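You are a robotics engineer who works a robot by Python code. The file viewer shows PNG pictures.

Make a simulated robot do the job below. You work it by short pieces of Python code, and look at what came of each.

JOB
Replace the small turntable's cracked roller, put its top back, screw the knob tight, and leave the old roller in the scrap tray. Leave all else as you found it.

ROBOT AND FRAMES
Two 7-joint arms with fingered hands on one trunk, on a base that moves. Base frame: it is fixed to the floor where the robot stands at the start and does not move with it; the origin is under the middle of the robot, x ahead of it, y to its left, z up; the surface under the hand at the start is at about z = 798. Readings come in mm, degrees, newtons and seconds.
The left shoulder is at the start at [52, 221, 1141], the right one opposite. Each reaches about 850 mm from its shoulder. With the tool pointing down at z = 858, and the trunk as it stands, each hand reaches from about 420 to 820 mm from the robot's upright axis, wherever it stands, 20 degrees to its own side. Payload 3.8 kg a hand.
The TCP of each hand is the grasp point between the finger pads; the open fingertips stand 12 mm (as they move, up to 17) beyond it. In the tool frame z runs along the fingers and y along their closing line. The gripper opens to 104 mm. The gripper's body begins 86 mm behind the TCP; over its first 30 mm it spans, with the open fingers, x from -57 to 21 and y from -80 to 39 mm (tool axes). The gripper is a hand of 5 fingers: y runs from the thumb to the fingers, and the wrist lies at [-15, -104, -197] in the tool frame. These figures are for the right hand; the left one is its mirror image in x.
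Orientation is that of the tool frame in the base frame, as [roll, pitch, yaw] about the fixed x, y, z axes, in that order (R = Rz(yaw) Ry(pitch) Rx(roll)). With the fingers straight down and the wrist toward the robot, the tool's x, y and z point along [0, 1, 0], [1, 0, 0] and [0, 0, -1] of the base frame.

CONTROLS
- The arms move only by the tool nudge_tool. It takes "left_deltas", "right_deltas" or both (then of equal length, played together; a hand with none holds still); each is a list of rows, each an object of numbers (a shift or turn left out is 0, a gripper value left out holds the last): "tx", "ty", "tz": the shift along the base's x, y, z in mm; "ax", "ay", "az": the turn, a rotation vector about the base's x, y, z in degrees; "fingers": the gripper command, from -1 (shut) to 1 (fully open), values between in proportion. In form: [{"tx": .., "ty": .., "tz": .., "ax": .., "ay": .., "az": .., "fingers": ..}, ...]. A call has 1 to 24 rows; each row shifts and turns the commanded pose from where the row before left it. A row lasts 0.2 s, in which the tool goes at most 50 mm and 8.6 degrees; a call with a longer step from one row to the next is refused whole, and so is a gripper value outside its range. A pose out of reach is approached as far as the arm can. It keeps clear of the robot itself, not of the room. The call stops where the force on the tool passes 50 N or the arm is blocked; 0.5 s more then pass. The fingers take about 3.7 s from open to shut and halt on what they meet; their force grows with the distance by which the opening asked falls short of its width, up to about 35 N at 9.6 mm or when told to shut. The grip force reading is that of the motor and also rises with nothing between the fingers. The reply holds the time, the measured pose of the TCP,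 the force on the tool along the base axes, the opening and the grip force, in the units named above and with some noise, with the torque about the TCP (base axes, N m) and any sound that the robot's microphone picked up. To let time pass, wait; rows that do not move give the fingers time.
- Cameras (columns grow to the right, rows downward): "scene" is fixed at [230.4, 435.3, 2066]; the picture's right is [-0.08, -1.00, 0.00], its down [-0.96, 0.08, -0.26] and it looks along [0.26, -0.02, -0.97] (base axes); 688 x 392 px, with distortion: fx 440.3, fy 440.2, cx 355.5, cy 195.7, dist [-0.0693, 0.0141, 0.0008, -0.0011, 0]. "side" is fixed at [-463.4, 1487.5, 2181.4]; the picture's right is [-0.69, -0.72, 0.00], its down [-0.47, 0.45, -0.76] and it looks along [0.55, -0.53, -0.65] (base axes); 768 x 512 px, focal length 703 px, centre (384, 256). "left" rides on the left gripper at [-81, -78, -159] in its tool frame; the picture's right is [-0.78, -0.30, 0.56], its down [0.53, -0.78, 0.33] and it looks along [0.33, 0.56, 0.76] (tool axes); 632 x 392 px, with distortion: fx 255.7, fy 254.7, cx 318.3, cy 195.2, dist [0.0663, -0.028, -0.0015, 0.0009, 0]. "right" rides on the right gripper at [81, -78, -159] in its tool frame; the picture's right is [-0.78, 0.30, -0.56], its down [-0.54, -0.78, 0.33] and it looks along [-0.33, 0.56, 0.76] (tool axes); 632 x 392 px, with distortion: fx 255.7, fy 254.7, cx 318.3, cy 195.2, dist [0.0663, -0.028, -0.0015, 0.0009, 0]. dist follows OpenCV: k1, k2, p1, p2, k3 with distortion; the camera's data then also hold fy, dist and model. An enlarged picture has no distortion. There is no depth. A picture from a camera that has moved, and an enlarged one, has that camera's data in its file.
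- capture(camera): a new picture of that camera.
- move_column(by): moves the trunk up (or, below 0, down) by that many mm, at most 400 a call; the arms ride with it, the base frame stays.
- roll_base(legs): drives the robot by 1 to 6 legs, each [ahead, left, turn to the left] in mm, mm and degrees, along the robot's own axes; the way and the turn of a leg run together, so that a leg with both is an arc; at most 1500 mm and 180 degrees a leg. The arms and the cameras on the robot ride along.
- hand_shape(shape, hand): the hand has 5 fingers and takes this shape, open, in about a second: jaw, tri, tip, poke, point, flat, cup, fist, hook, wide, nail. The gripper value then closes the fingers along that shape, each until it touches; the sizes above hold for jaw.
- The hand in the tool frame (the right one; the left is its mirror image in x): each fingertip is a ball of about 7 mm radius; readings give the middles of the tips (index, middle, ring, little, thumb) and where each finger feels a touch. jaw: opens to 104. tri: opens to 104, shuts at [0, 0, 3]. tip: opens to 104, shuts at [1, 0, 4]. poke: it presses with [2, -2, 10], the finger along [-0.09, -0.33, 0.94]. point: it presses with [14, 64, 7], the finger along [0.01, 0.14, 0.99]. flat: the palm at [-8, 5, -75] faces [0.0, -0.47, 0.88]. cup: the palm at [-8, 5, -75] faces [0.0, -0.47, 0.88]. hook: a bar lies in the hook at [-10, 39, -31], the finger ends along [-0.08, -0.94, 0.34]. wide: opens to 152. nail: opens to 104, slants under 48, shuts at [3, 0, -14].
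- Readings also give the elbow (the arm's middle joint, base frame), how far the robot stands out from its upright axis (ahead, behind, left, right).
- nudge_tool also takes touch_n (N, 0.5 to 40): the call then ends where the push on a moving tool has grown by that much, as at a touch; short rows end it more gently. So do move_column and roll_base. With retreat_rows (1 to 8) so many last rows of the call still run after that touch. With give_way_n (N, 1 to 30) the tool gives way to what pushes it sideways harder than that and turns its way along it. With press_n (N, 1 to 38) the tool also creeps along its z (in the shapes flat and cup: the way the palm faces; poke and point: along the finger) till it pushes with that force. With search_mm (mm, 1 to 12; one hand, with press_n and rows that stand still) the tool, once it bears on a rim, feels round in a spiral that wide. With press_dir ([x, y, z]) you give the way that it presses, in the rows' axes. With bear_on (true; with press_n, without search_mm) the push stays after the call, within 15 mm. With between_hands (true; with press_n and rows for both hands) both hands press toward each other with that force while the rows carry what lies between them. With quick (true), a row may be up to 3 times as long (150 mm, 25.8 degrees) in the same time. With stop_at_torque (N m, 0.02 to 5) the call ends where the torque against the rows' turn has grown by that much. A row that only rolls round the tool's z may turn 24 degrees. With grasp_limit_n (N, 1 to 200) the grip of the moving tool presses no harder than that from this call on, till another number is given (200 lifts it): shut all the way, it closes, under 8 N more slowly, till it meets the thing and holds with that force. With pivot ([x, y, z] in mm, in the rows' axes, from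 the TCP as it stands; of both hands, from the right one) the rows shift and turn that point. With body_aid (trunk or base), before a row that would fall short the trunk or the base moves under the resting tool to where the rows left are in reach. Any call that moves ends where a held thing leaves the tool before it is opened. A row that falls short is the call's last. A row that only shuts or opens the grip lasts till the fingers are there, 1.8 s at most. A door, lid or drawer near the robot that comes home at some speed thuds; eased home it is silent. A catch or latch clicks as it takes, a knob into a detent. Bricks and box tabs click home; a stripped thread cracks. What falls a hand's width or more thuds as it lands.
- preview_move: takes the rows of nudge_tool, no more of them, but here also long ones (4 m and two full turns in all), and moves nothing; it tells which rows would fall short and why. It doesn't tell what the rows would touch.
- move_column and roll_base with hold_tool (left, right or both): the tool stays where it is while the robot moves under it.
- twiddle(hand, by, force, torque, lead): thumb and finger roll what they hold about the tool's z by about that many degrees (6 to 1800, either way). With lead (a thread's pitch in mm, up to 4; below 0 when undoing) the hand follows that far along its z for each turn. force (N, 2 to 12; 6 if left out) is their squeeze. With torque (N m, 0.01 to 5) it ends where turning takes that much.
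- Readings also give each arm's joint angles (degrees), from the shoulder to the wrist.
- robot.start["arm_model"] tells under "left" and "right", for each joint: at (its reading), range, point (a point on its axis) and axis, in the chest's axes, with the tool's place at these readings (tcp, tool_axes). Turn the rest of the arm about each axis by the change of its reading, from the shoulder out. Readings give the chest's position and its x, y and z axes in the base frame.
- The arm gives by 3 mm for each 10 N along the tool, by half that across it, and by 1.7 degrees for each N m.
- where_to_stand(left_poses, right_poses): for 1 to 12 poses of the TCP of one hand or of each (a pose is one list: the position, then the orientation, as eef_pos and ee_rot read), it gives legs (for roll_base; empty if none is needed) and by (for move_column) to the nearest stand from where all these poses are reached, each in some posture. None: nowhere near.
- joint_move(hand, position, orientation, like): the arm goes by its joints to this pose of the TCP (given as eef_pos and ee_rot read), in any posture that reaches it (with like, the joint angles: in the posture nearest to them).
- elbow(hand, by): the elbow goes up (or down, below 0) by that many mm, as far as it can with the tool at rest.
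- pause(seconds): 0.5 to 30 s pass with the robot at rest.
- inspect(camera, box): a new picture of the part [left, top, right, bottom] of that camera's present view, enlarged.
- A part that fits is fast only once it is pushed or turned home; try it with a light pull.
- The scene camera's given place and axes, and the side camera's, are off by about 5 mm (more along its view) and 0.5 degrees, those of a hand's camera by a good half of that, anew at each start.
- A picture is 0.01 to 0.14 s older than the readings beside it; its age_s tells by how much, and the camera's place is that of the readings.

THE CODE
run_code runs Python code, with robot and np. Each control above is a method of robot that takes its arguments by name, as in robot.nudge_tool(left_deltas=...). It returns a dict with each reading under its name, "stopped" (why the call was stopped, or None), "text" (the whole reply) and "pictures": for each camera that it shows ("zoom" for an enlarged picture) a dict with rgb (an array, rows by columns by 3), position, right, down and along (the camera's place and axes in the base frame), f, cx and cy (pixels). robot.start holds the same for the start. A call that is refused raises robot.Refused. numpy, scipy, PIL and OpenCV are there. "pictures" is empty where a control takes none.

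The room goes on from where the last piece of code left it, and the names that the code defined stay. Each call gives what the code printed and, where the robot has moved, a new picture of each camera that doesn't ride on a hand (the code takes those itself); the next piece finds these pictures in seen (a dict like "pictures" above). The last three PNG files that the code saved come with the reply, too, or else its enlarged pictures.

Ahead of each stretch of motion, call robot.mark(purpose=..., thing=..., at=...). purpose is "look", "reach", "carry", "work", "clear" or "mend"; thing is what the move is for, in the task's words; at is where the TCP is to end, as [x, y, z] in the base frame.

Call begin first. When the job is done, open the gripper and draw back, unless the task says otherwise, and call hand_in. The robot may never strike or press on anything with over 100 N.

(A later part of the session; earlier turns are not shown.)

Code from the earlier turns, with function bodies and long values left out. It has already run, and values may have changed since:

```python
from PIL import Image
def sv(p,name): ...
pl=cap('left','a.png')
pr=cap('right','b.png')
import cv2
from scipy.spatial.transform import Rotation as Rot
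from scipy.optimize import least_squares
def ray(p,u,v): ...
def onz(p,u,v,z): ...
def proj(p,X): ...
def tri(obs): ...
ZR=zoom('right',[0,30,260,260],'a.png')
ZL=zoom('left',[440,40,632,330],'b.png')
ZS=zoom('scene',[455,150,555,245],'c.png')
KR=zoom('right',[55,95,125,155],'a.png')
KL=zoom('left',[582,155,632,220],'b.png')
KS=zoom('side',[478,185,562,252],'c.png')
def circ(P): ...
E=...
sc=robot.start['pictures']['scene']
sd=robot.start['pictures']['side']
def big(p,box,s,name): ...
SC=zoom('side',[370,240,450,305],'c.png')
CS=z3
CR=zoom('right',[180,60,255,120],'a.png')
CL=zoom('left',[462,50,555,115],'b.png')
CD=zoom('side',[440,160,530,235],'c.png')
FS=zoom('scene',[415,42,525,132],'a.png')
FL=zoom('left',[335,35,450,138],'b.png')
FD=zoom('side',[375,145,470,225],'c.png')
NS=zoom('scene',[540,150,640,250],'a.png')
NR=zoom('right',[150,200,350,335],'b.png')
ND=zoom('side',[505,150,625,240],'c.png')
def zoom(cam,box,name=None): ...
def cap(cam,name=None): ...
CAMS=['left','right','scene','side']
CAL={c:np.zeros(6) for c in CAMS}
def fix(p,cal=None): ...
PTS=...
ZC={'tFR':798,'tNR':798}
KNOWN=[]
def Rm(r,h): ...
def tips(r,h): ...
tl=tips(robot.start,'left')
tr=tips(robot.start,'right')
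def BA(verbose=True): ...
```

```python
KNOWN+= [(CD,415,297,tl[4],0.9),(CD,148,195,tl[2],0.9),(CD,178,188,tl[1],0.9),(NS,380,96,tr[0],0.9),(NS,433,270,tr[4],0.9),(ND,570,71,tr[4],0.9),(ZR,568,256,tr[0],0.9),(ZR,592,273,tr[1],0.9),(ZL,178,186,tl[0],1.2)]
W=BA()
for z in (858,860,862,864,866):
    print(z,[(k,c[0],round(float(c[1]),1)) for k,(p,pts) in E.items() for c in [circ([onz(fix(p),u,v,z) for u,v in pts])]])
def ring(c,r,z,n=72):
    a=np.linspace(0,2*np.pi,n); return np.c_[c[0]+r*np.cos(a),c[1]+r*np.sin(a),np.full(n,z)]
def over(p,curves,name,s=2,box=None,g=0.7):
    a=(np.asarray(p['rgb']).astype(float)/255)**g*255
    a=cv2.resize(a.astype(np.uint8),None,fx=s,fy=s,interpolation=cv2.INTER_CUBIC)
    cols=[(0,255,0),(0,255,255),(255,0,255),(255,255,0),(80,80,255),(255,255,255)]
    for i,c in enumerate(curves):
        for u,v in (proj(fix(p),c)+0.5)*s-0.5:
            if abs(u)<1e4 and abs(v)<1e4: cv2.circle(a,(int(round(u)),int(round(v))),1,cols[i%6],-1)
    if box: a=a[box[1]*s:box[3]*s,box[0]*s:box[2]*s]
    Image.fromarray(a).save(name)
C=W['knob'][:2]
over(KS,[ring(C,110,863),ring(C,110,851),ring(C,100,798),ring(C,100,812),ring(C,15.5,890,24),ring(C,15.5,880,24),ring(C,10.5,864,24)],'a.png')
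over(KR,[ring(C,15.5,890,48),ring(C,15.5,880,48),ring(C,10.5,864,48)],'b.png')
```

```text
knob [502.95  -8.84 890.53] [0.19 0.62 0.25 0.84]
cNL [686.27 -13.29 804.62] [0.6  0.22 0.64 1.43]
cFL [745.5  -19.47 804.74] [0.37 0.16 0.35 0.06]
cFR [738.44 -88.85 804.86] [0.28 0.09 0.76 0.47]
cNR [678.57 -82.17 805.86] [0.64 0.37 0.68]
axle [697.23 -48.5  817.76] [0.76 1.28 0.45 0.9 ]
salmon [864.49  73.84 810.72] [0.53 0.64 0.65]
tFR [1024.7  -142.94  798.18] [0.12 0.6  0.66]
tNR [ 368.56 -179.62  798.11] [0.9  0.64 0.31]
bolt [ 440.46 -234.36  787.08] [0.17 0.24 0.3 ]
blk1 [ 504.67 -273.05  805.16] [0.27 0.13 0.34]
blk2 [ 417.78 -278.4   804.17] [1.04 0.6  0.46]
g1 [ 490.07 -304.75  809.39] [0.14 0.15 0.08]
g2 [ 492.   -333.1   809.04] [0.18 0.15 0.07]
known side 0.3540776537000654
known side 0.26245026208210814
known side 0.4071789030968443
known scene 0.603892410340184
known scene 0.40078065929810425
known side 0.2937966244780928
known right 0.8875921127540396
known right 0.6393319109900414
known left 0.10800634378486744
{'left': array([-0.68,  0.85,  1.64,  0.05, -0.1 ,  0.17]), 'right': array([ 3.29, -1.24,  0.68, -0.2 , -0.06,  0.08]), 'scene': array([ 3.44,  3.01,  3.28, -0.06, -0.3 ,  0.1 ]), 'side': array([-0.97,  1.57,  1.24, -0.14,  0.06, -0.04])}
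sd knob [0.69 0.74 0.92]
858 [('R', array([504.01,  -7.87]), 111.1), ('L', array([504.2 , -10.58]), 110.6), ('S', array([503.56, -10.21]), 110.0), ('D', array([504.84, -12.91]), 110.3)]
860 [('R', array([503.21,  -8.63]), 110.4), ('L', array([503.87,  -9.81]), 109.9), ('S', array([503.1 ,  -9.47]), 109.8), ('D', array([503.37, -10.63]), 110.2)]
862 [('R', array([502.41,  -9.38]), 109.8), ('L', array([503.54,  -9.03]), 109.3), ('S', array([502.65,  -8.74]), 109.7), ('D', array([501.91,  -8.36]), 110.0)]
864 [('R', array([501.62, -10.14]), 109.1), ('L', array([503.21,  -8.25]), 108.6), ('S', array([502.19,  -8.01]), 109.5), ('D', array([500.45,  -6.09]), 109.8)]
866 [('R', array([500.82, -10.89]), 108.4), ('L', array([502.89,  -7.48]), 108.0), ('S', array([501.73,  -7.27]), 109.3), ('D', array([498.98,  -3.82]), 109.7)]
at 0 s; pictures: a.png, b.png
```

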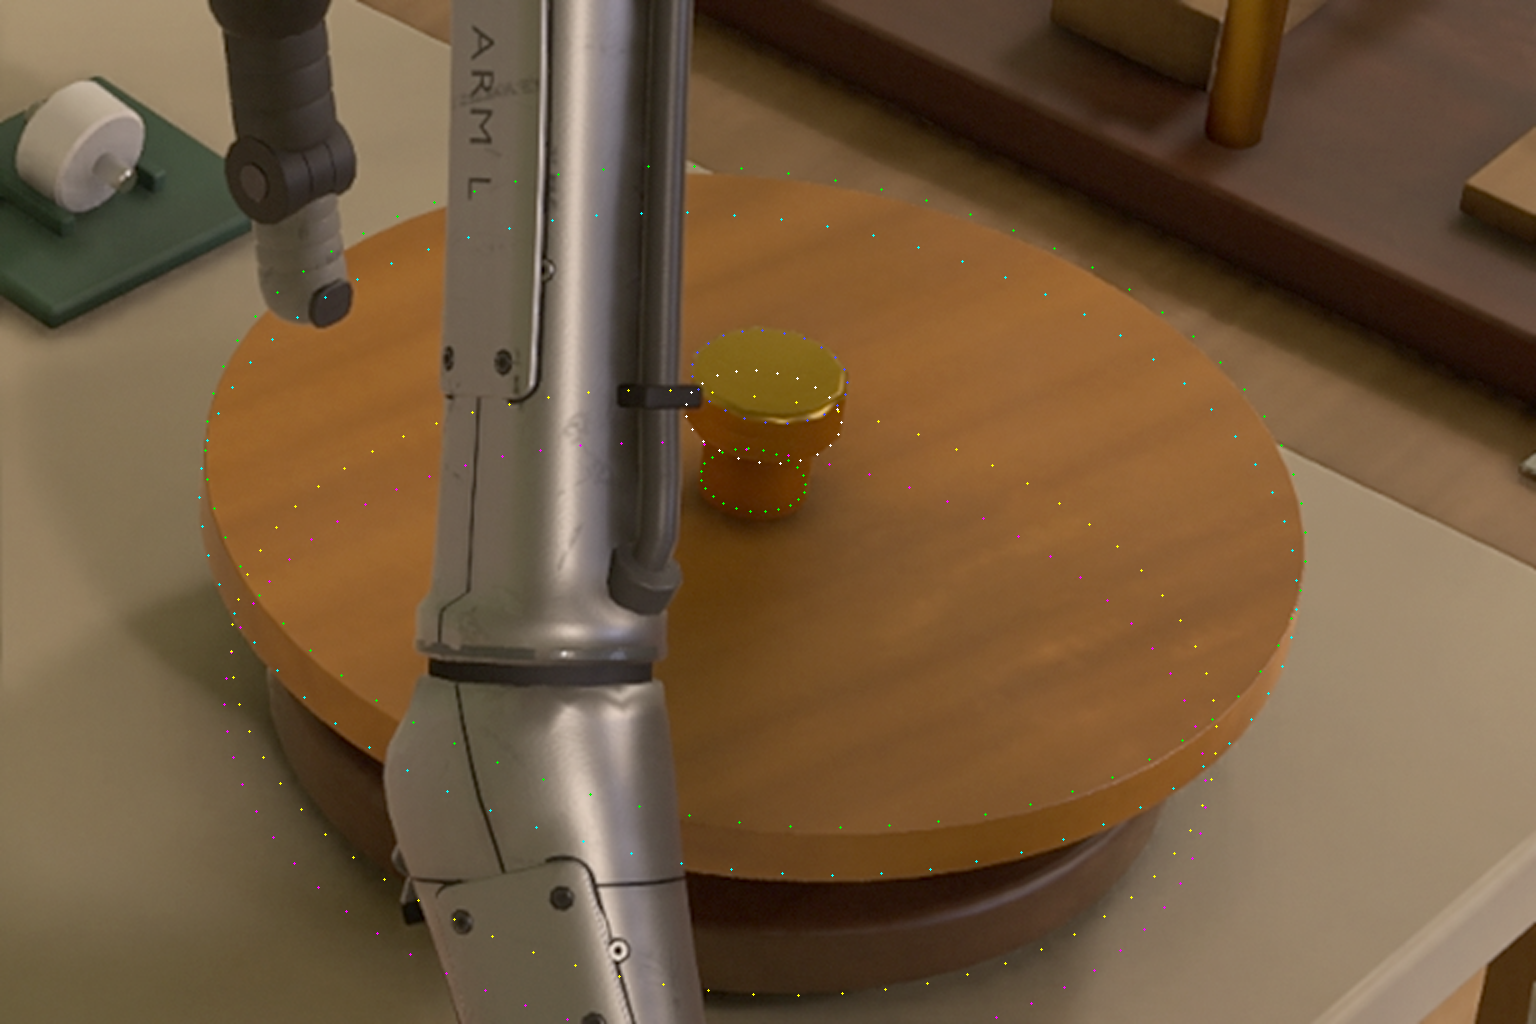

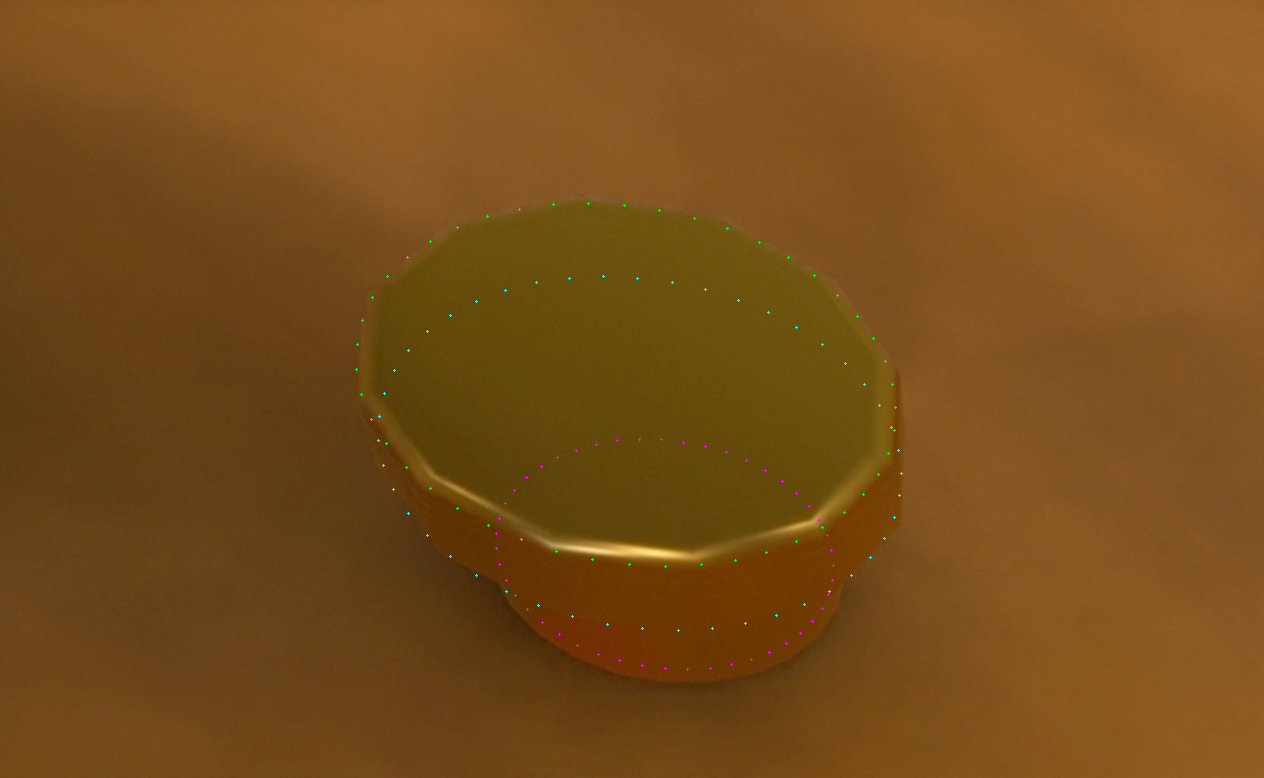

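```python
from scipy.spatial.transform import Slerp
from scipy.interpolate import PchipInterpolator
S=robot.start
R0=Rot.from_matrix(np.array([[0,1,0],[1,0,0],[0,0,-1.]]).T)
def ori(yaw=0,rx=0,ry=0): # tilts about base x,y first, then yaw
    return Rot.from_euler('z',yaw,degrees=True)*Rot.from_rotvec([rx,ry,0],degrees=True)*R0
def gv(w): return float(np.clip(2*w/104-1,-1,1))
def pose(h,r=None):
    r=r or S; return np.array(r[h+'_eef_pos'],float),Rot.from_euler('xyz',r[h+'_ee_rot'],degrees=True)
def rows_from(P,Rs,F=None):
    out=[]
    for i in range(1,len(P)):
        d=P[i]-P[i-1];a=(Rs[i]*Rs[i-1].inv()).as_rotvec(degrees=True)
        row=dict(tx=float(d[0]),ty=float(d[1]),tz=float(d[2]),ax=float(a[0]),ay=float(a[1]),az=float(a[2]))
        if F is not None and F[i-1] is not None: row['fingers']=gv(F[i-1])
        out.append(row)
    return out
def path(h,wps,R=None,w=None,n=None,v=28,start=None,rspan=(0,1),wfrom=0):
    p0,r0=start or pose(h); pts=np.array([p0]+[np.array(x,float) for x in wps]); R=r0 if R is None else R
    s=np.r_[0,np.cumsum(np.maximum(np.linalg.norm(np.diff(pts,axis=0),axis=1),1e-3))]
    ang=np.degrees((R*r0.inv()).magnitude())
    if n is None: n=int(min(24,max(2,np.ceil(s[-1]/v),np.ceil(ang/5.5/(rspan[1]-rspan[0])))))
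    t=np.linspace(0,1,n+1); e=0.4*t+0.6*(3*t**2-2*t**3)
    P=PchipInterpolator(s/s[-1],pts,axis=0)(np.clip(e,0,1))
    Rs=Slerp([0,1],Rot.concatenate([r0,R]))(np.clip((e-rspan[0])/(rspan[1]-rspan[0]),0,1))
    return rows_from(P,Rs,[w if i>=wfrom else None for i in range(n)])
def show(r,hs=('left','right')):
    print('t',r['clock'],'stopped:',r['stopped'])
    for h in hs: print(h,*[np.array(r[h+k]) for k in('_eef_pos','_ee_rot','_wrist_force','_ft_torque','_grip_width','_gripper_force')])
    skip=('clock','_eef_pos','_ee_rot','_wrist_force:','_ft_torque:','_grip_width','_gripper_force','_shape','_fingertips','_joint','_elbow','trunk travel','robot x','stands out','chest')
    for l in r['text'].split('\n'):
        if not any(k in l[:26] for k in skip): print('  >',l)
def go(L=None,R=None,**k):
    global S
    a={}
    if L: a['left_deltas']=L
    if R: a['right_deltas']=R
    S=robot.nudge_tool(**a,**k); show(S,[h for h,x in(('left',L),('right',R)) if x]); return S
def prev(L=None,R=None):
    a={}
    for h,x in (('left',L),('right',R)):
        if x:
            p0,r0=pose(h); a[h+'_deltas']=rows_from([p0]+[np.array(q[0],float) for q in x],[r0]+[q[1] for q in x])
    print(robot.preview_move(**a)['text'])
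prev(L=[([503,-9,930],R0),([503,-9,889],R0),([503,-9,930],R0),([640,110,900],R0),([640,110,825],R0)])
prev(L=[([503,110,900],ori(0,-8)),([503,105,861],ori(0,-8)),([503,105,905],ori(0,-8)),([440,375,905],ori(0,-8)),([440,375,809],ori(0,-8))],
     R=[([503,-130,900],ori(0,8)),([503,-123,861],ori(0,8)),([503,-123,905],ori(0,8)),([440,147,905],ori(0,8)),([440,147,809],ori(0,8))])
print('scrap',[onz(fix(SC),u,v,828) for u,v in [(190,252),(368,108),(545,197),(362,352)]],[onz(fix(sc),u,v,828) for u,v in [(343,172),(378,165),(384,191),(347,198)]])
```

```text
every row is in reach
left fingertips at the last pose, as now bent (base frame): [[698.0, 105.0, 822.0], [699.0, 122.0, 821.0], [700.0, 139.0, 825.0], [697.0, 154.0, 844.0], [581.0, 111.0, 823.0]]
every row is in reach
left fingertips at the last pose, as now bent (base frame): [[498.0, 369.0, 807.0], [499.0, 386.0, 804.0], [500.0, 403.0, 805.0], [497.0, 421.0, 822.0], [381.0, 375.0, 807.0]]
right fingertips at the last pose, as now bent (base frame): [[498.0, 154.0, 808.0], [499.0, 138.0, 804.0], [499.0, 120.0, 806.0], [497.0, 103.0, 822.0], [381.0, 148.0, 808.0]]
scrap [array([629.41, 440.58, 828.  ]), array([642.13, 335.54, 828.  ]), array([560.97, 324.12, 828.  ]), array([547.97, 433.03, 828.  ])] [array([631.31, 441.36, 828.  ]), array([644.03, 336.56, 828.  ]), array([563.09, 327.03, 828.  ]), array([551.42, 435.96, 828.  ])]
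at 0 s; pictures: scene, side
```

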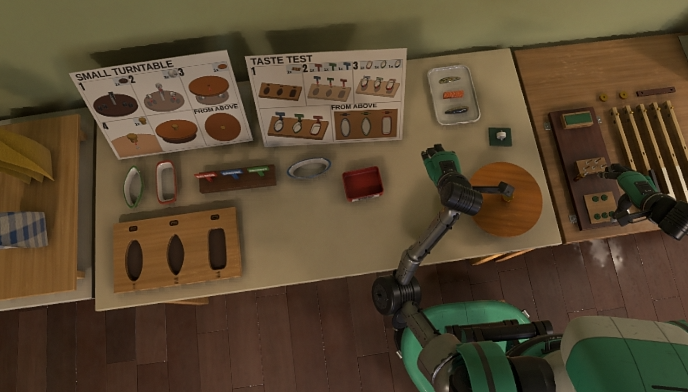

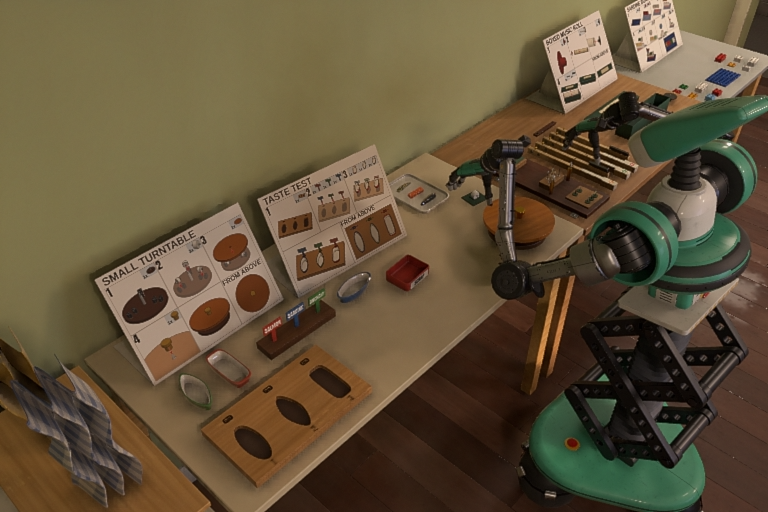

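```python
robot.mark(purpose='reach',thing='knob',at=[503,-8,889])
S=robot.hand_shape(shape='tip',hand='left'); print(S['left_fingertips'])
go(L=path('left',[[507,20,955],[503,-8,915]],R0,w=46,n=11))
print(S['left_fingertips'],tips(S,'left'),S['left_joint angles'])
def zat(cam,X,half,name=None):
    p=cap(cam); u,v=proj(fix(p),X)[0]; H,Wd=p['rgb'].shape[:2]; hv=half*H/Wd
    return zoom(cam,[max(0,u-half),max(0,v-hv),min(Wd,u+half),min(H,v+hv)],name)
A=zat('left',[503,-9,900],80,'a.png'); B=zat('right',[503,-9,905],70,'b.png'); D=zat('side',[503,-9,900],64,'c.png')
```

```text
[[-0.3, 57.7, 3.1], [9.0, -2.8, -43.6], [24.9, -7.0, -49.5], [36.8, -8.3, -54.0], [0.5, -59.2, 2.0]]
t 3.5 stopped: None
left [502.6  -7.4 914.7] [-180.    -0.1   89.9] [ 0.2  0.7 -0.2] [0.   0.   0.03] 44.6 0.0
  > left joints allow a turn about the tool's z of: [220.0, -20.0]
[[-0.3, 30.1, 3.9], [9.6, -4.5, -46.8], [24.9, -7.0, -55.2], [36.5, -7.7, -61.6], [0.7, -29.8, 2.6]] [[532.7   -7.75 910.8 ]
 [498.12   2.13 961.52]
 [495.64  17.42 969.94]
 [494.96  29.01 976.36]
 [472.8   -6.64 912.1 ]] [58.2, 16.2, -54.6, 109.2, 20.2, -102.8, 58.4]
at 4 s; pictures: scene, side, a.png, b.png, c.png
```

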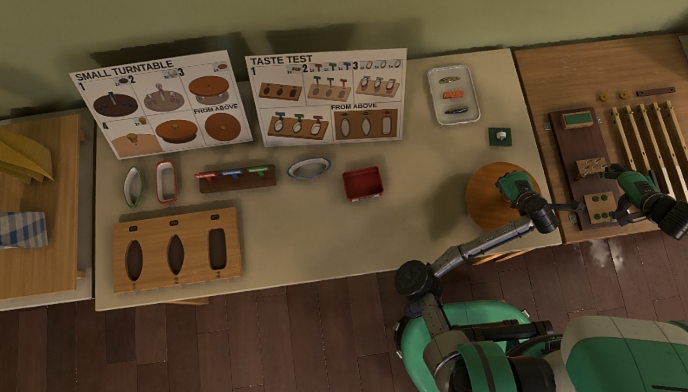

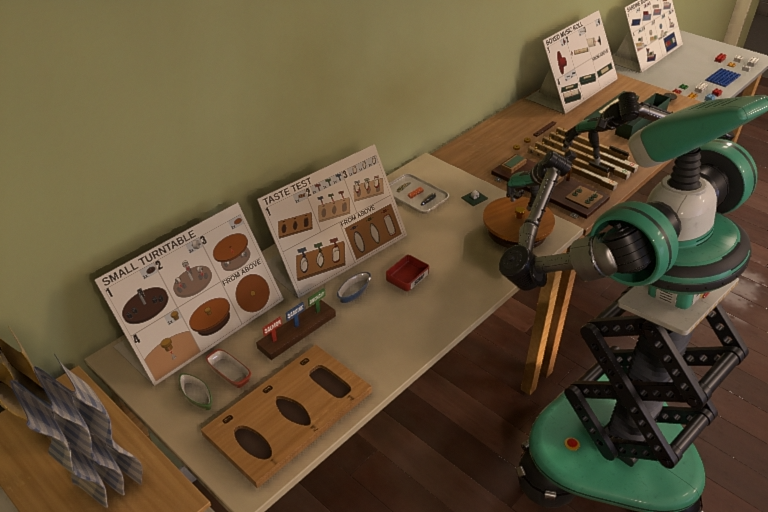

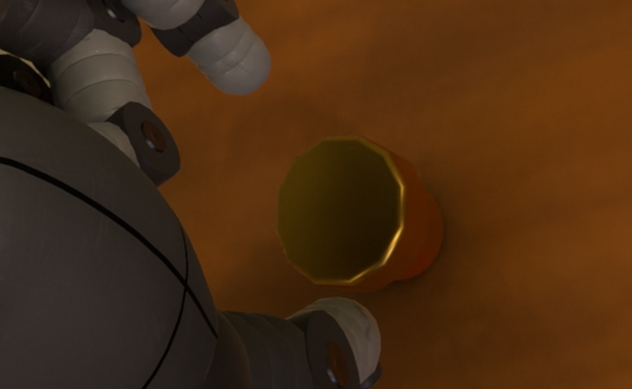

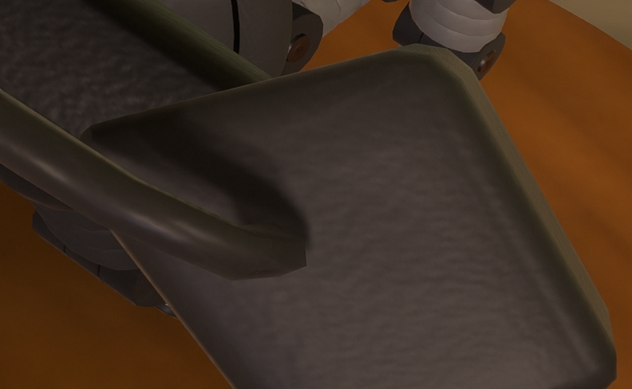

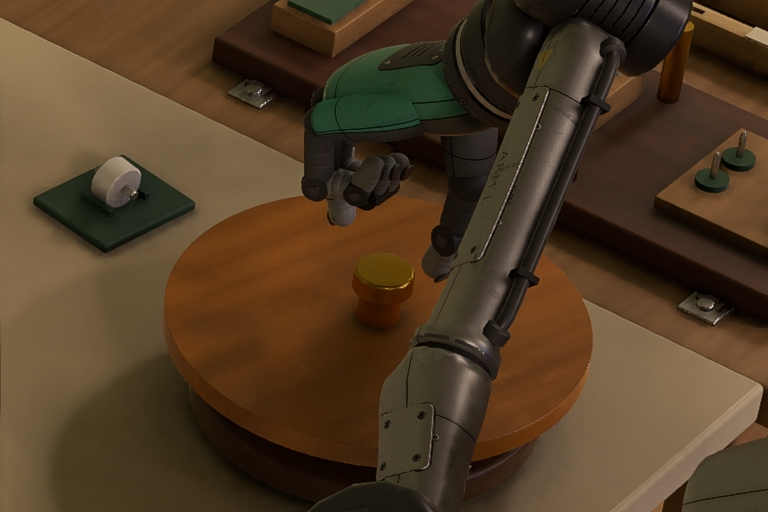

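```python
T=tips(S,'left')
print(onz(fix(A),341,210,890.5), proj(fix(A),T[[0,4]]),proj(fix(D),T[[0,4]]))
PTS['knob'].append((A,341,210)); A0=A
vs=[(326,137),(362,137),(391,158),(405,191),(403,230),(385,263),(352,283),(316,284),(289,262),(276,227),(279,188),(298,156)]
V=np.array([onz(fix(A),u,v,890.3) for u,v in vs]); print(circ(V)); c=circ(V)[0]; print(np.degrees(np.arctan2(V[:,1]-c[1],V[:,0]-c[0]))%30)
over(A,[ring(C,15.5,890.5,48),T[[0,4]]],'a.png')
```

```text
[501.86  -8.82 890.5 ] [[237.22  63.26]
 [328.37 342.7 ]] [[342.08 214.64]
 [434.44 263.87]]
(array([502.58,  -8.21]), np.float64(15.54950140051437), np.float64(0.12779296035260526))
[17.27 14.92 13.57 15.13 16.5  19.22 18.71 17.88 17.99 17.08 15.78 15.84]
at 4 s; pictures: a.png
```

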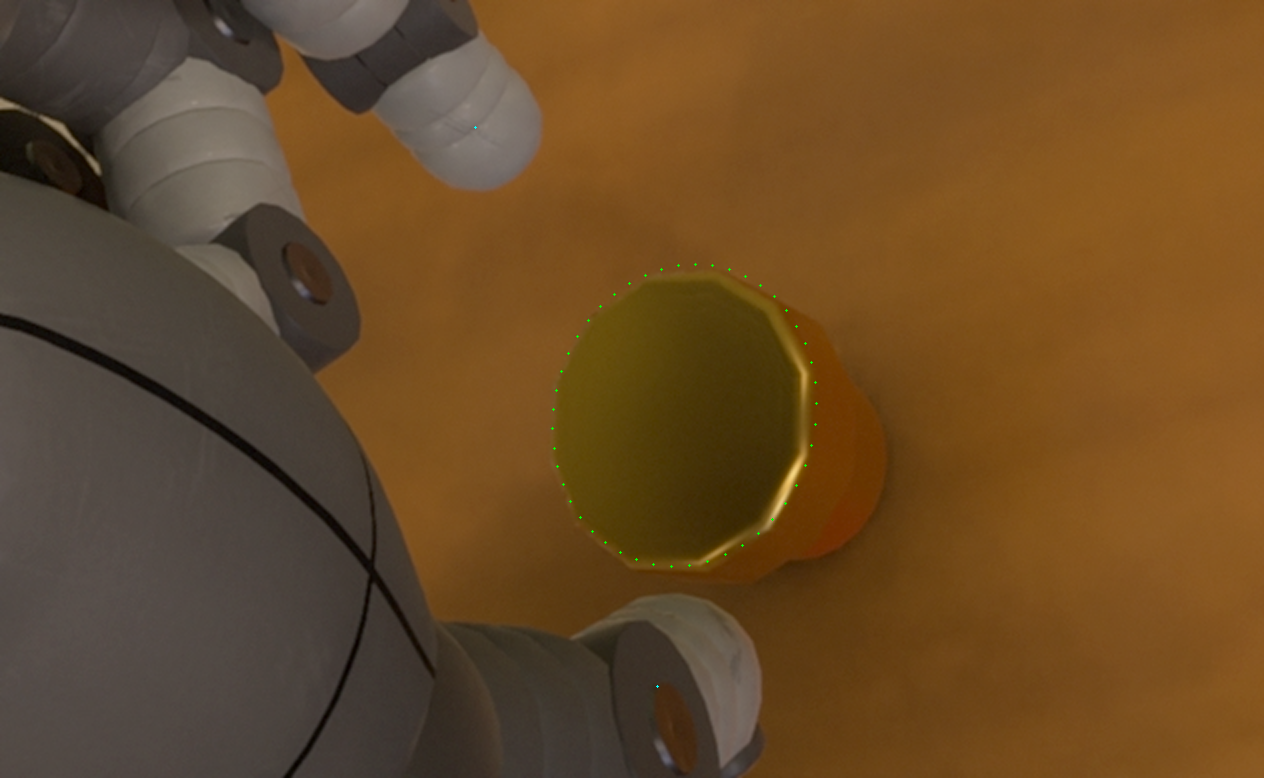

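```python
C=np.array([502.7,-8.6])
go(L=path('left',[[502.6,-8.8,888.5]],R0,w=38,n=4))
robot.mark(purpose='work',thing='knob',at=[503,-9,898])
S=robot.twiddle(hand='left',by=-200,force=10,lead=-2); show(S,['left']); print(S['left_fingertips'])
A=zat('left',[503,-9,885],70,'a.png'); D=zat('side',[503,-9,880],64,'c.png')
```

```text
t 4.7 stopped: None
left [503.6  -9.  887.4] [-179.9    0.    89.9] [ 0.7 -0.2 -0.4] [-0.02  0.01 -0.03] 38.3 0.1
  > left joints allow a turn about the tool's z of: [220.0, -110.0]
t 31.3 stopped: the grip shut on nothing
left [506.5   6.7 891.1] [-179.9    0.5   76.2] [4.3 3.1 0. ] [-0.01  0.01  0.03] 0.0 9.6
  > left_mean force: [3.56, 3.49, 0.15]
  > right_mean force: [-0.04, 0.01, -0.07]
  > fingers rolled: -122.0
  > strokes: 4
  > stopped: the grip shut on nothing
[[-1.9, 1.8, 4.0], [9.5, -2.5, -59.4], [25.0, -4.0, -64.4], [37.4, -5.7, -70.5], [1.1, -6.6, 0.7]]
at 31 s; pictures: scene, side, a.png, c.png
```

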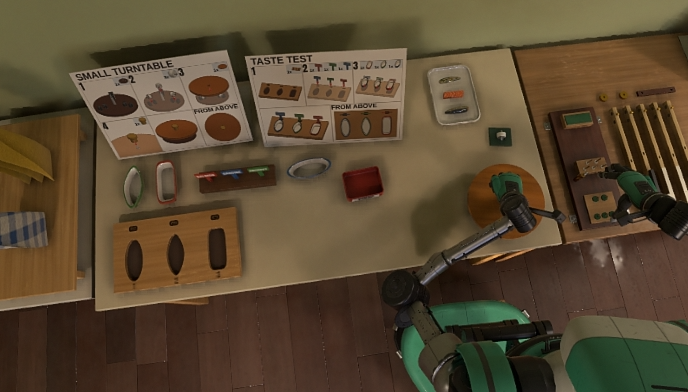

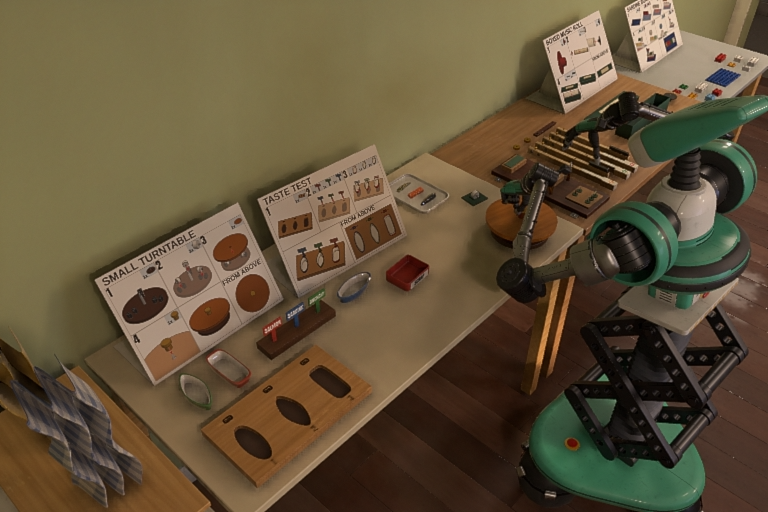

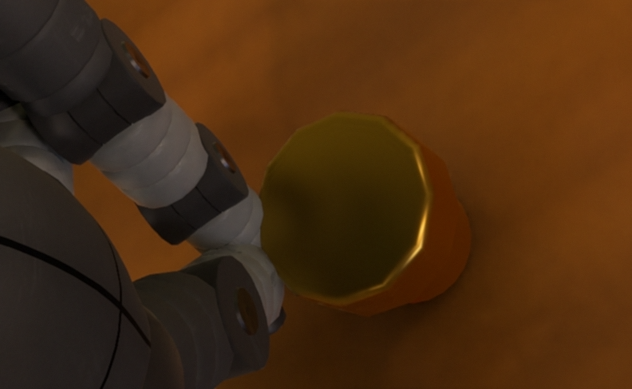

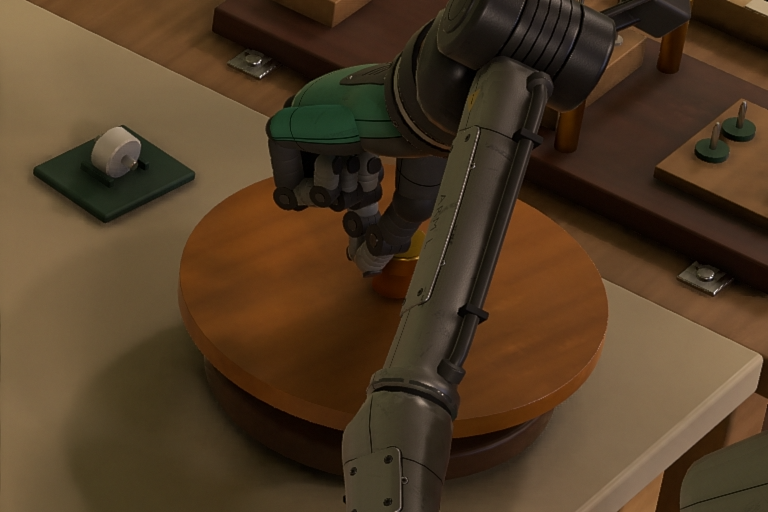

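```python
B=zat('right',[495,-14,865],150,'b.png'); G=zat('scene',[495,-14,865],80,'a.png')
print(S['text'])
vs=[(340,112),(384,116),(417,146),(430,194),(421,245),(384,285),(338,301),(294,288),(264,176),(295,133)]
for z in (890.3,891.3):
    V=np.array([onz(fix(A),u,v,z) for u,v in vs]); print(circ(V)); c=circ(V)[0]; print(np.degrees(np.arctan2(V[:,1]-c[1],V[:,0]-c[0]))%30)
print(circ([onz(fix(D),u,v,861.3) for u,v in [(179,275),(200,222),(272,177),(510,192),(570,237),(608,305),(580,375),(520,408),(460,421),(340,410),(260,378),(205,332)]]))
```

```text
clock: 31.3
left_eef_pos: [506.5, 6.7, 891.1]
left_ee_rot: [-179.9, 0.5, 76.2]
left_wrist_force: [4.3, 3.1, 0.0]
left_mean force: [3.56, 3.49, 0.15]
left_ft_torque: [-0.01, 0.01, 0.03]
left_grip_width: 0.0
left_gripper_force: 9.6
left_shape: tip
left_fingertips: [[-1.9, 1.8, 4.0], [9.5, -2.5, -59.4], [25.0, -4.0, -64.4], [37.4, -5.7, -70.5], [1.1, -6.6, 0.7]]
left_joint angles: [53.6, 22.5, -51.8, 111.3, 26.1, -91.3, 45.2]
left_elbow: [261.9, 312.0, 957.3]
right_eef_pos: [449.1, -211.6, 1025.3]
right_ee_rot: [-179.9, 0.0, 89.8]
right_wrist_force: [0.2, 0.5, -0.1]
right_mean force: [-0.04, 0.01, -0.07]
right_ft_torque: [-0.01, -0.01, -0.02]
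right_grip_width: 103.7
right_gripper_force: 0.1
right_shape: jaw
right_fingertips: [[6.2, 57.6, 3.3], [-10.7, 58.8, 4.2], [-27.8, 58.7, 0.2], [-43.2, 57.3, -19.1], [0.7, -59.5, 1.8]]
right_joint angles: [65.9, 65.0, -38.7, 133.0, 62.2, -94.8, 54.6]
right_elbow: [184.1, -480.5, 1086.2]
trunk travel left (down, up): [-220.0, 236.0]
robot x, y, heading: [0.6, -1.8, -0.1]
stands out: [552.0, 316.0, 380.0, 553.0]
chest position: [12.6, 1.2, 1145.9]
chest axes: [[0.989, -0.0001, -0.1476], [0.0001, 1.0, -0.0003], [0.1476, 0.0003, 0.989]]
fingers rolled: -122.0
strokes: 4
stopped: the grip shut on nothing
(array([496.15, -12.76]), np.float64(15.28551927249292), np.float64(0.11816904088070478))
[22.35 22.1  22.45 21.85 22.24 20.9  20.59 19.83 29.25 25.57]
(array([495.62, -12.99]), np.float64(15.18976333478542), np.float64(0.11742877245307816))
[22.35 22.1  22.45 21.85 22.24 20.9  20.59 19.83 29.25 25.57]
(array([496.07, -14.36]), np.float64(110.12666225324789), np.float64(0.9812622430667697))
at 31 s; pictures: b.png, a.png
```

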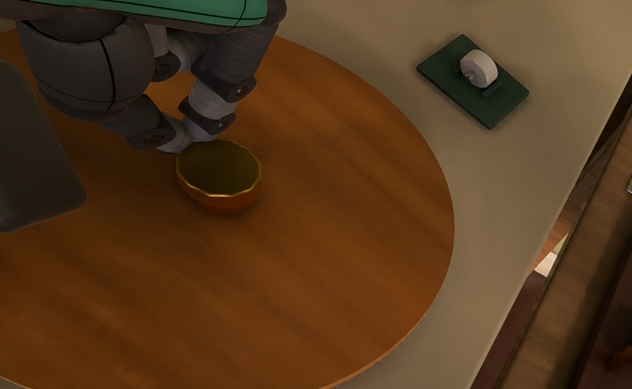

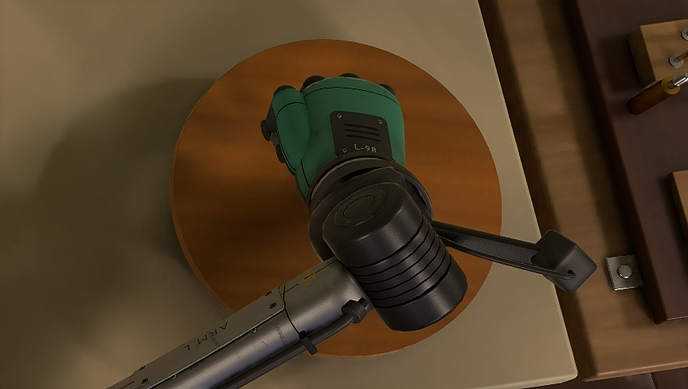

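```python
prev(L=[([509,11,900],ori(-14)),([496,-13,905],ori(-80)),([496,-13,889],ori(-143)),([496,-13,889],ori(-100)),([496,-13,889],ori(-50)),([496,-13,890],ori(7))])
from scipy.ndimage import map_coordinates, gaussian_filter1d
def edgefit(p,c,r,z,chan,span=3.0,angs=np.arange(0,360,2),thr=0.35,sign=-1):
    q=fix(p); im=chan(np.asarray(p['rgb']).astype(float)); H,Wd=im.shape; P=[];G_=[]
    rr=np.arange(r-span,r+span,0.05)
    for a in np.radians(angs):
        X=np.c_[c[0]+rr*np.cos(a),c[1]+rr*np.sin(a),np.full(len(rr),z)]; uv=proj(q,X)
        if uv.min()<2 or uv[:,0].max()>Wd-3 or uv[:,1].max()>H-3: continue
        g=sign*gaussian_filter1d(map_coordinates(im,[uv[:,1],uv[:,0]],order=1),6,order=1,mode='nearest'); i=np.argmax(g)
        P.append(X[i]);G_.append(g[i])
    P=np.array(P);G_=np.array(G_);P=P[G_>thr*np.percentile(G_,85)]
    s=least_squares(lambda x:np.linalg.norm(P[:,:2]-x[:2],axis=1)-x[2],[c[0],c[1],r],loss='cauchy',f_scale=0.2)
    return s.x,len(P),float(np.median(np.abs(s.fun)))
wood=lambda a:(a[...,0]-a[...,2])/(a.sum(2)+10)
print('start',edgefit(ZR,C,110,861.3,wood),edgefit(ZS,C,110,861.3,wood))
C1=np.array([496,-13.3])
print('now',edgefit(B,C1,110,861.3,wood),edgefit(G,C1,110,861.3,wood))
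KR2=zoom('right',[55,95,125,155],'a.png')
```

```text
every row is in reach
left fingertips at the last pose, as now bent (base frame): [[496.0, -16.0, 887.0], [491.0, -6.0, 950.0], [487.0, 10.0, 955.0], [484.0, 22.0, 960.0], [487.0, -15.0, 890.0]]
start (array([503.15,  -8.32, 109.84]), 130, 0.10756143910113991) (array([502.66,  -8.65, 109.91]), 149, 0.10185667096196482)
now (array([497.05, -13.86, 109.78]), 86, 0.05904544451718152) (array([496.76, -13.96, 109.87]), 156, 0.10687909220077785)
at 31 s; pictures: scene, side, a.png
```

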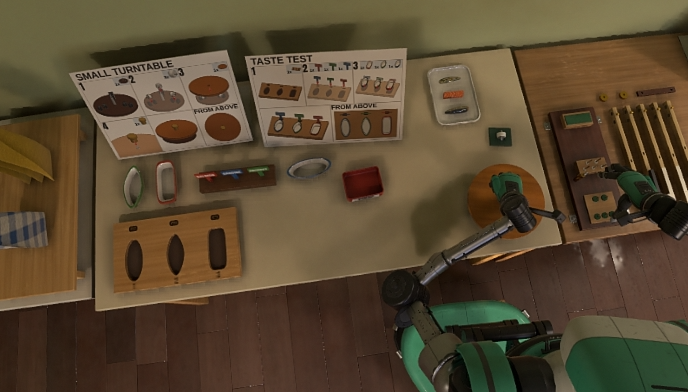

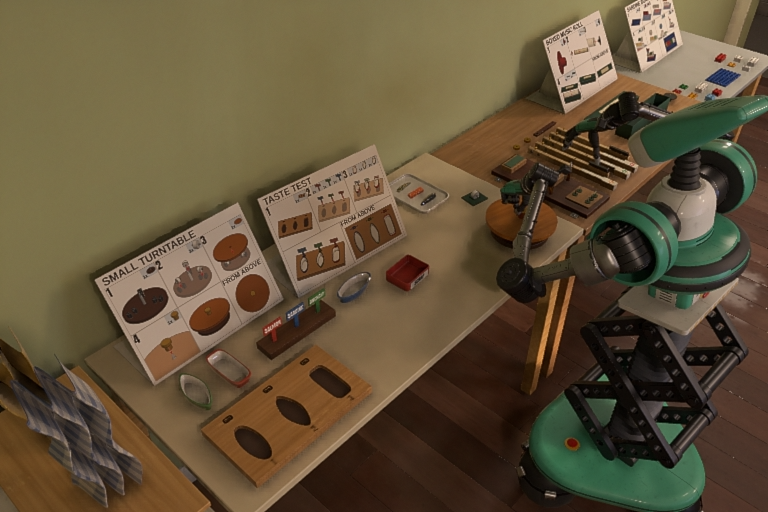

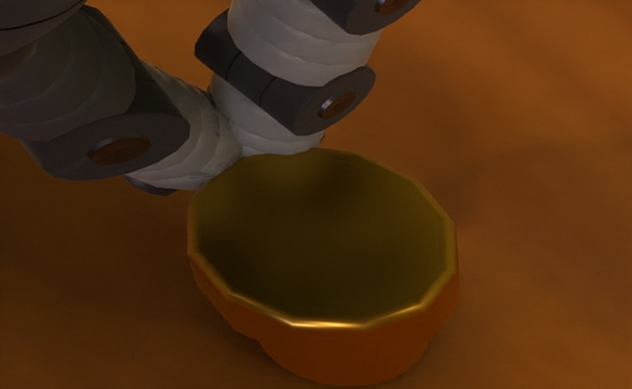

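```python
for z in (890.5,891.5): print(onz(fix(KR),315,189,890.5),onz(fix(KR2),322,238,z))
C=np.array([496.6,-13.8])
robot.mark(purpose='mend',thing='knob',at=[496.6,-13.8,889])
go(L=path('left',[[509,10,900],[503,0,908],[497,-13,904]],ori(-143),w=42,n=22,wfrom=1))
print(S['left_fingertips'],S['left_joint angles'],S['left_elbow'])
A=zat('left',[*C,885],70,'a.png'); KR3=zoom('right',[45,85,135,165],'b.png')
```

```text
[502.84  -8.68 890.5 ] [496.5  -14.06 890.5 ]
[502.84  -8.68 890.5 ] [496.09 -14.45 891.5 ]
t 36.1 stopped: None
left [495.4 -15.2 904.4] [179.8   0.1 -53.2] [-0.7 -0.7 -0.6] [0.   0.   0.02] 42.5 0.1
  > left joints allow a turn about the tool's z of: [80.0, -260.0]
[[0.1, 28.5, 4.1], [9.2, -4.2, -48.3], [25.5, -7.2, -55.1], [36.8, -8.4, -61.5], [-0.7, -29.2, 3.1]] [81.5, 9.7, -66.2, 59.1, 102.4, -102.2, -92.2] [334.0, 244.3, 1066.0]
at 36 s; pictures: scene, side, a.png, b.png
```

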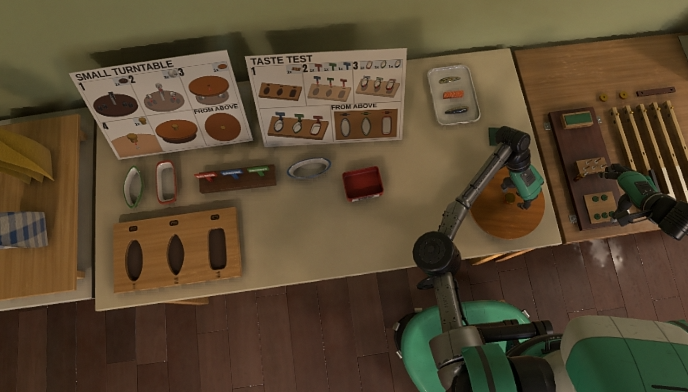

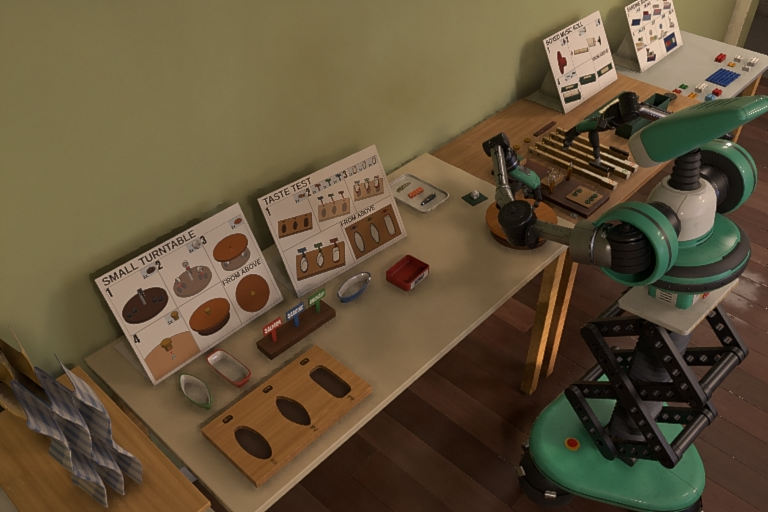

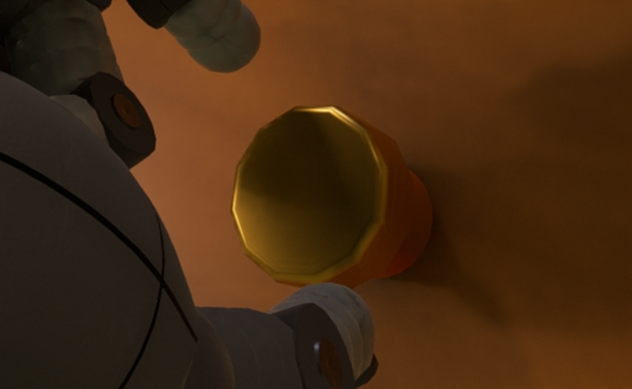

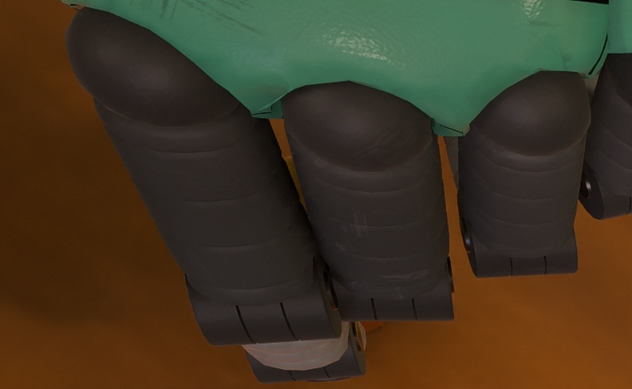

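```python
vs=[(296,106),(335,106),(368,132),(384,171),(381,219),(355,259),(316,281),(276,277),(245,251),(231,208),(237,164),(261,127)]
for z in (889.3,890.3,891.3):
    V=np.array([onz(fix(A),u,v,z) for u,v in vs]); print(circ(V)); c=circ(V)[0]
print(np.degrees(np.arctan2(V[:,1]-c[1],V[:,0]-c[0]))%30)
A1=A; vs1=vs
G=zat('scene',[495,-14,865],80); print(edgefit(G,C,110,861.3,wood))
```

```text
(array([496.65, -13.33]), np.float64(15.686303240943266), np.float64(0.11025903133583773))
(array([496.74, -12.7 ]), np.float64(15.595863137457787), np.float64(0.1096233278146778))
(array([496.82, -12.07]), np.float64(15.505423033974997), np.float64(0.10898762429358515))
[21.21 21.11 19.59 21.15 21.74 22.52 22.34 22.42 22.14 20.56 20.97 20.99]
(array([496.57, -14.13, 109.75]), 107, 0.08377404545292677)
at 36 s; pictures: 061_zoom.png
```

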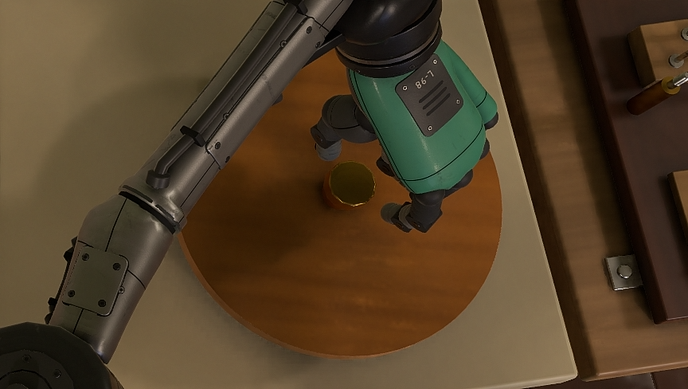

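```python
C=np.array([496.5,-13.4])
robot.mark(purpose='reach',thing='knob',at=[*C,889])
go(L=path('left',[[*C,888.8]],ori(-143.5),w=38,n=3)+[dict(fingers=-1)],grasp_limit_n=16); print(S['left_fingertips'])
D0=zat('side',[*C,850],64)
def roll(deg,n,dz=0,d=(0,0),w=None):
    t=np.linspace(0,1,n+1); e=np.diff(0.5*t+0.5*(3*t**2-2*t**3))
    return [dict(az=float(deg*k),tz=float(dz*k),tx=float(d[0]*k),ty=float(d[1]*k),**({} if w is None else dict(fingers=gv(w)))) for k in e]
if 26<S['left_grip_width']<32:
    robot.mark(purpose='work',thing='knob',at=[*C,890])
    go(L=roll(40,6,0.2),stop_at_torque=0.35); print(S['left_fingertips'])
A=zat('left',[*C,885],70,'a.png'); G=zat('scene',[495,-14,865],80,'b.png'); print(edgefit(G,C,110,861.3,wood))
```

```text
t 38.4 stopped: None
left [496.  -11.7 887.7] [179.9   0.5 -53.5] [-1.2 -1.7  0. ] [-0.01  0.01  0.04] 24.0 16.2
  > left_touch: [[-0.4, 16.4, 4.2], -, -, -, [-0.7, -15.9, 1.9]]
  > left joints allow a turn about the tool's z of: [80.0, -250.0]
[[0.6, 19.1, 3.6], [8.6, -4.8, -53.0], [25.6, -6.8, -60.5], [36.0, -7.4, -67.0], [0.4, -19.9, 2.8]]
(array([496.64, -14.13, 109.79]), 113, 0.09719887221271506)
at 38 s; pictures: scene, side, a.png, b.png
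```

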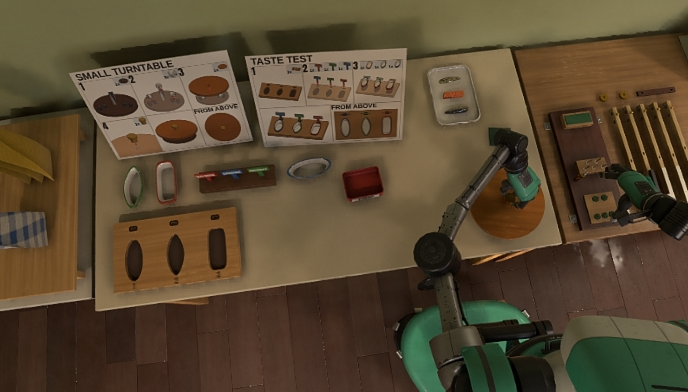

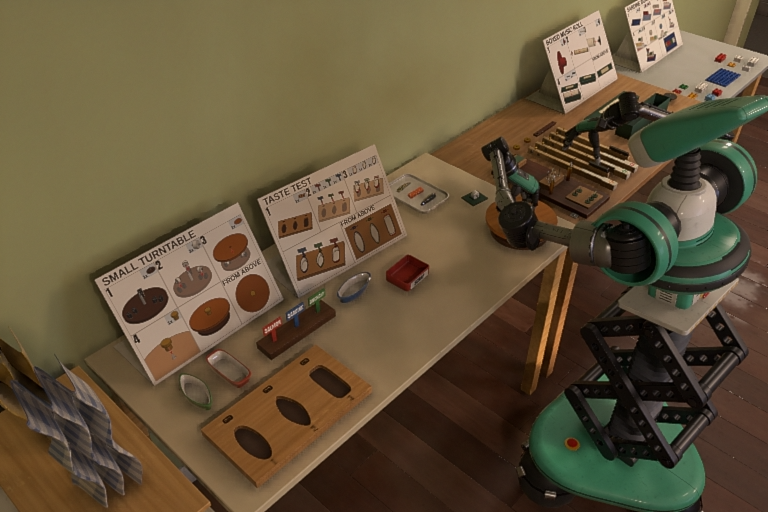

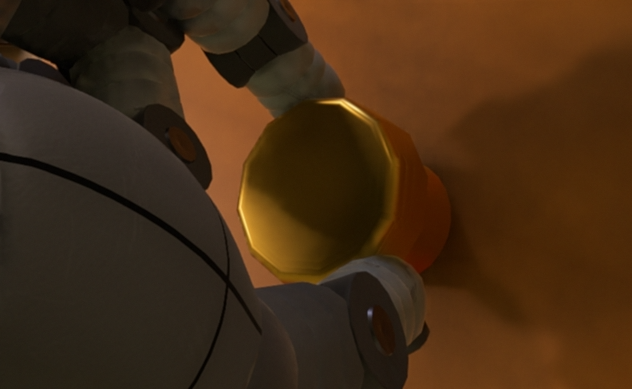

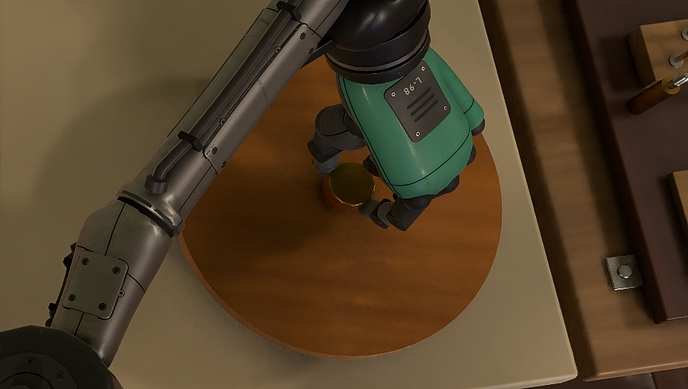

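```python
robot.mark(purpose='work',thing='knob',at=[*C,890])
go(L=roll(60,8,0.5,(0,-1.3)),stop_at_torque=0.35); print(S['left_fingertips'])
A=zat('left',[*C,885],70,'a.png'); G=zat('scene',[495,-14,865],80,'b.png'); print(edgefit(G,C,110,861.3,wood)); D=zat('side',[*C,850],64,'c.png')
```

```text
t 40.9 stopped: None
left [493.3 -16.2 891.4] [179.7   0.4   6.1] [-7.3 -1.5  4.7] [-0.02  0.03 -0.02] 0.0 0.1
  > left_touch: [[2.6, 4.2, 4.6], -, -, -, [2.9, -5.2, 3.6]]
  > left joints allow a turn about the tool's z of: [140.0, -190.0]
[[-1.4, 6.1, 5.0], [8.5, -3.5, -46.6], [25.1, -7.8, -56.0], [35.5, -8.3, -61.9], [-2.9, -7.8, 2.6]]
(array([507.16, -13.02, 111.75]), 37, 0.1684467156845102)
at 41 s; pictures: scene, side, a.png, b.png, c.png
```

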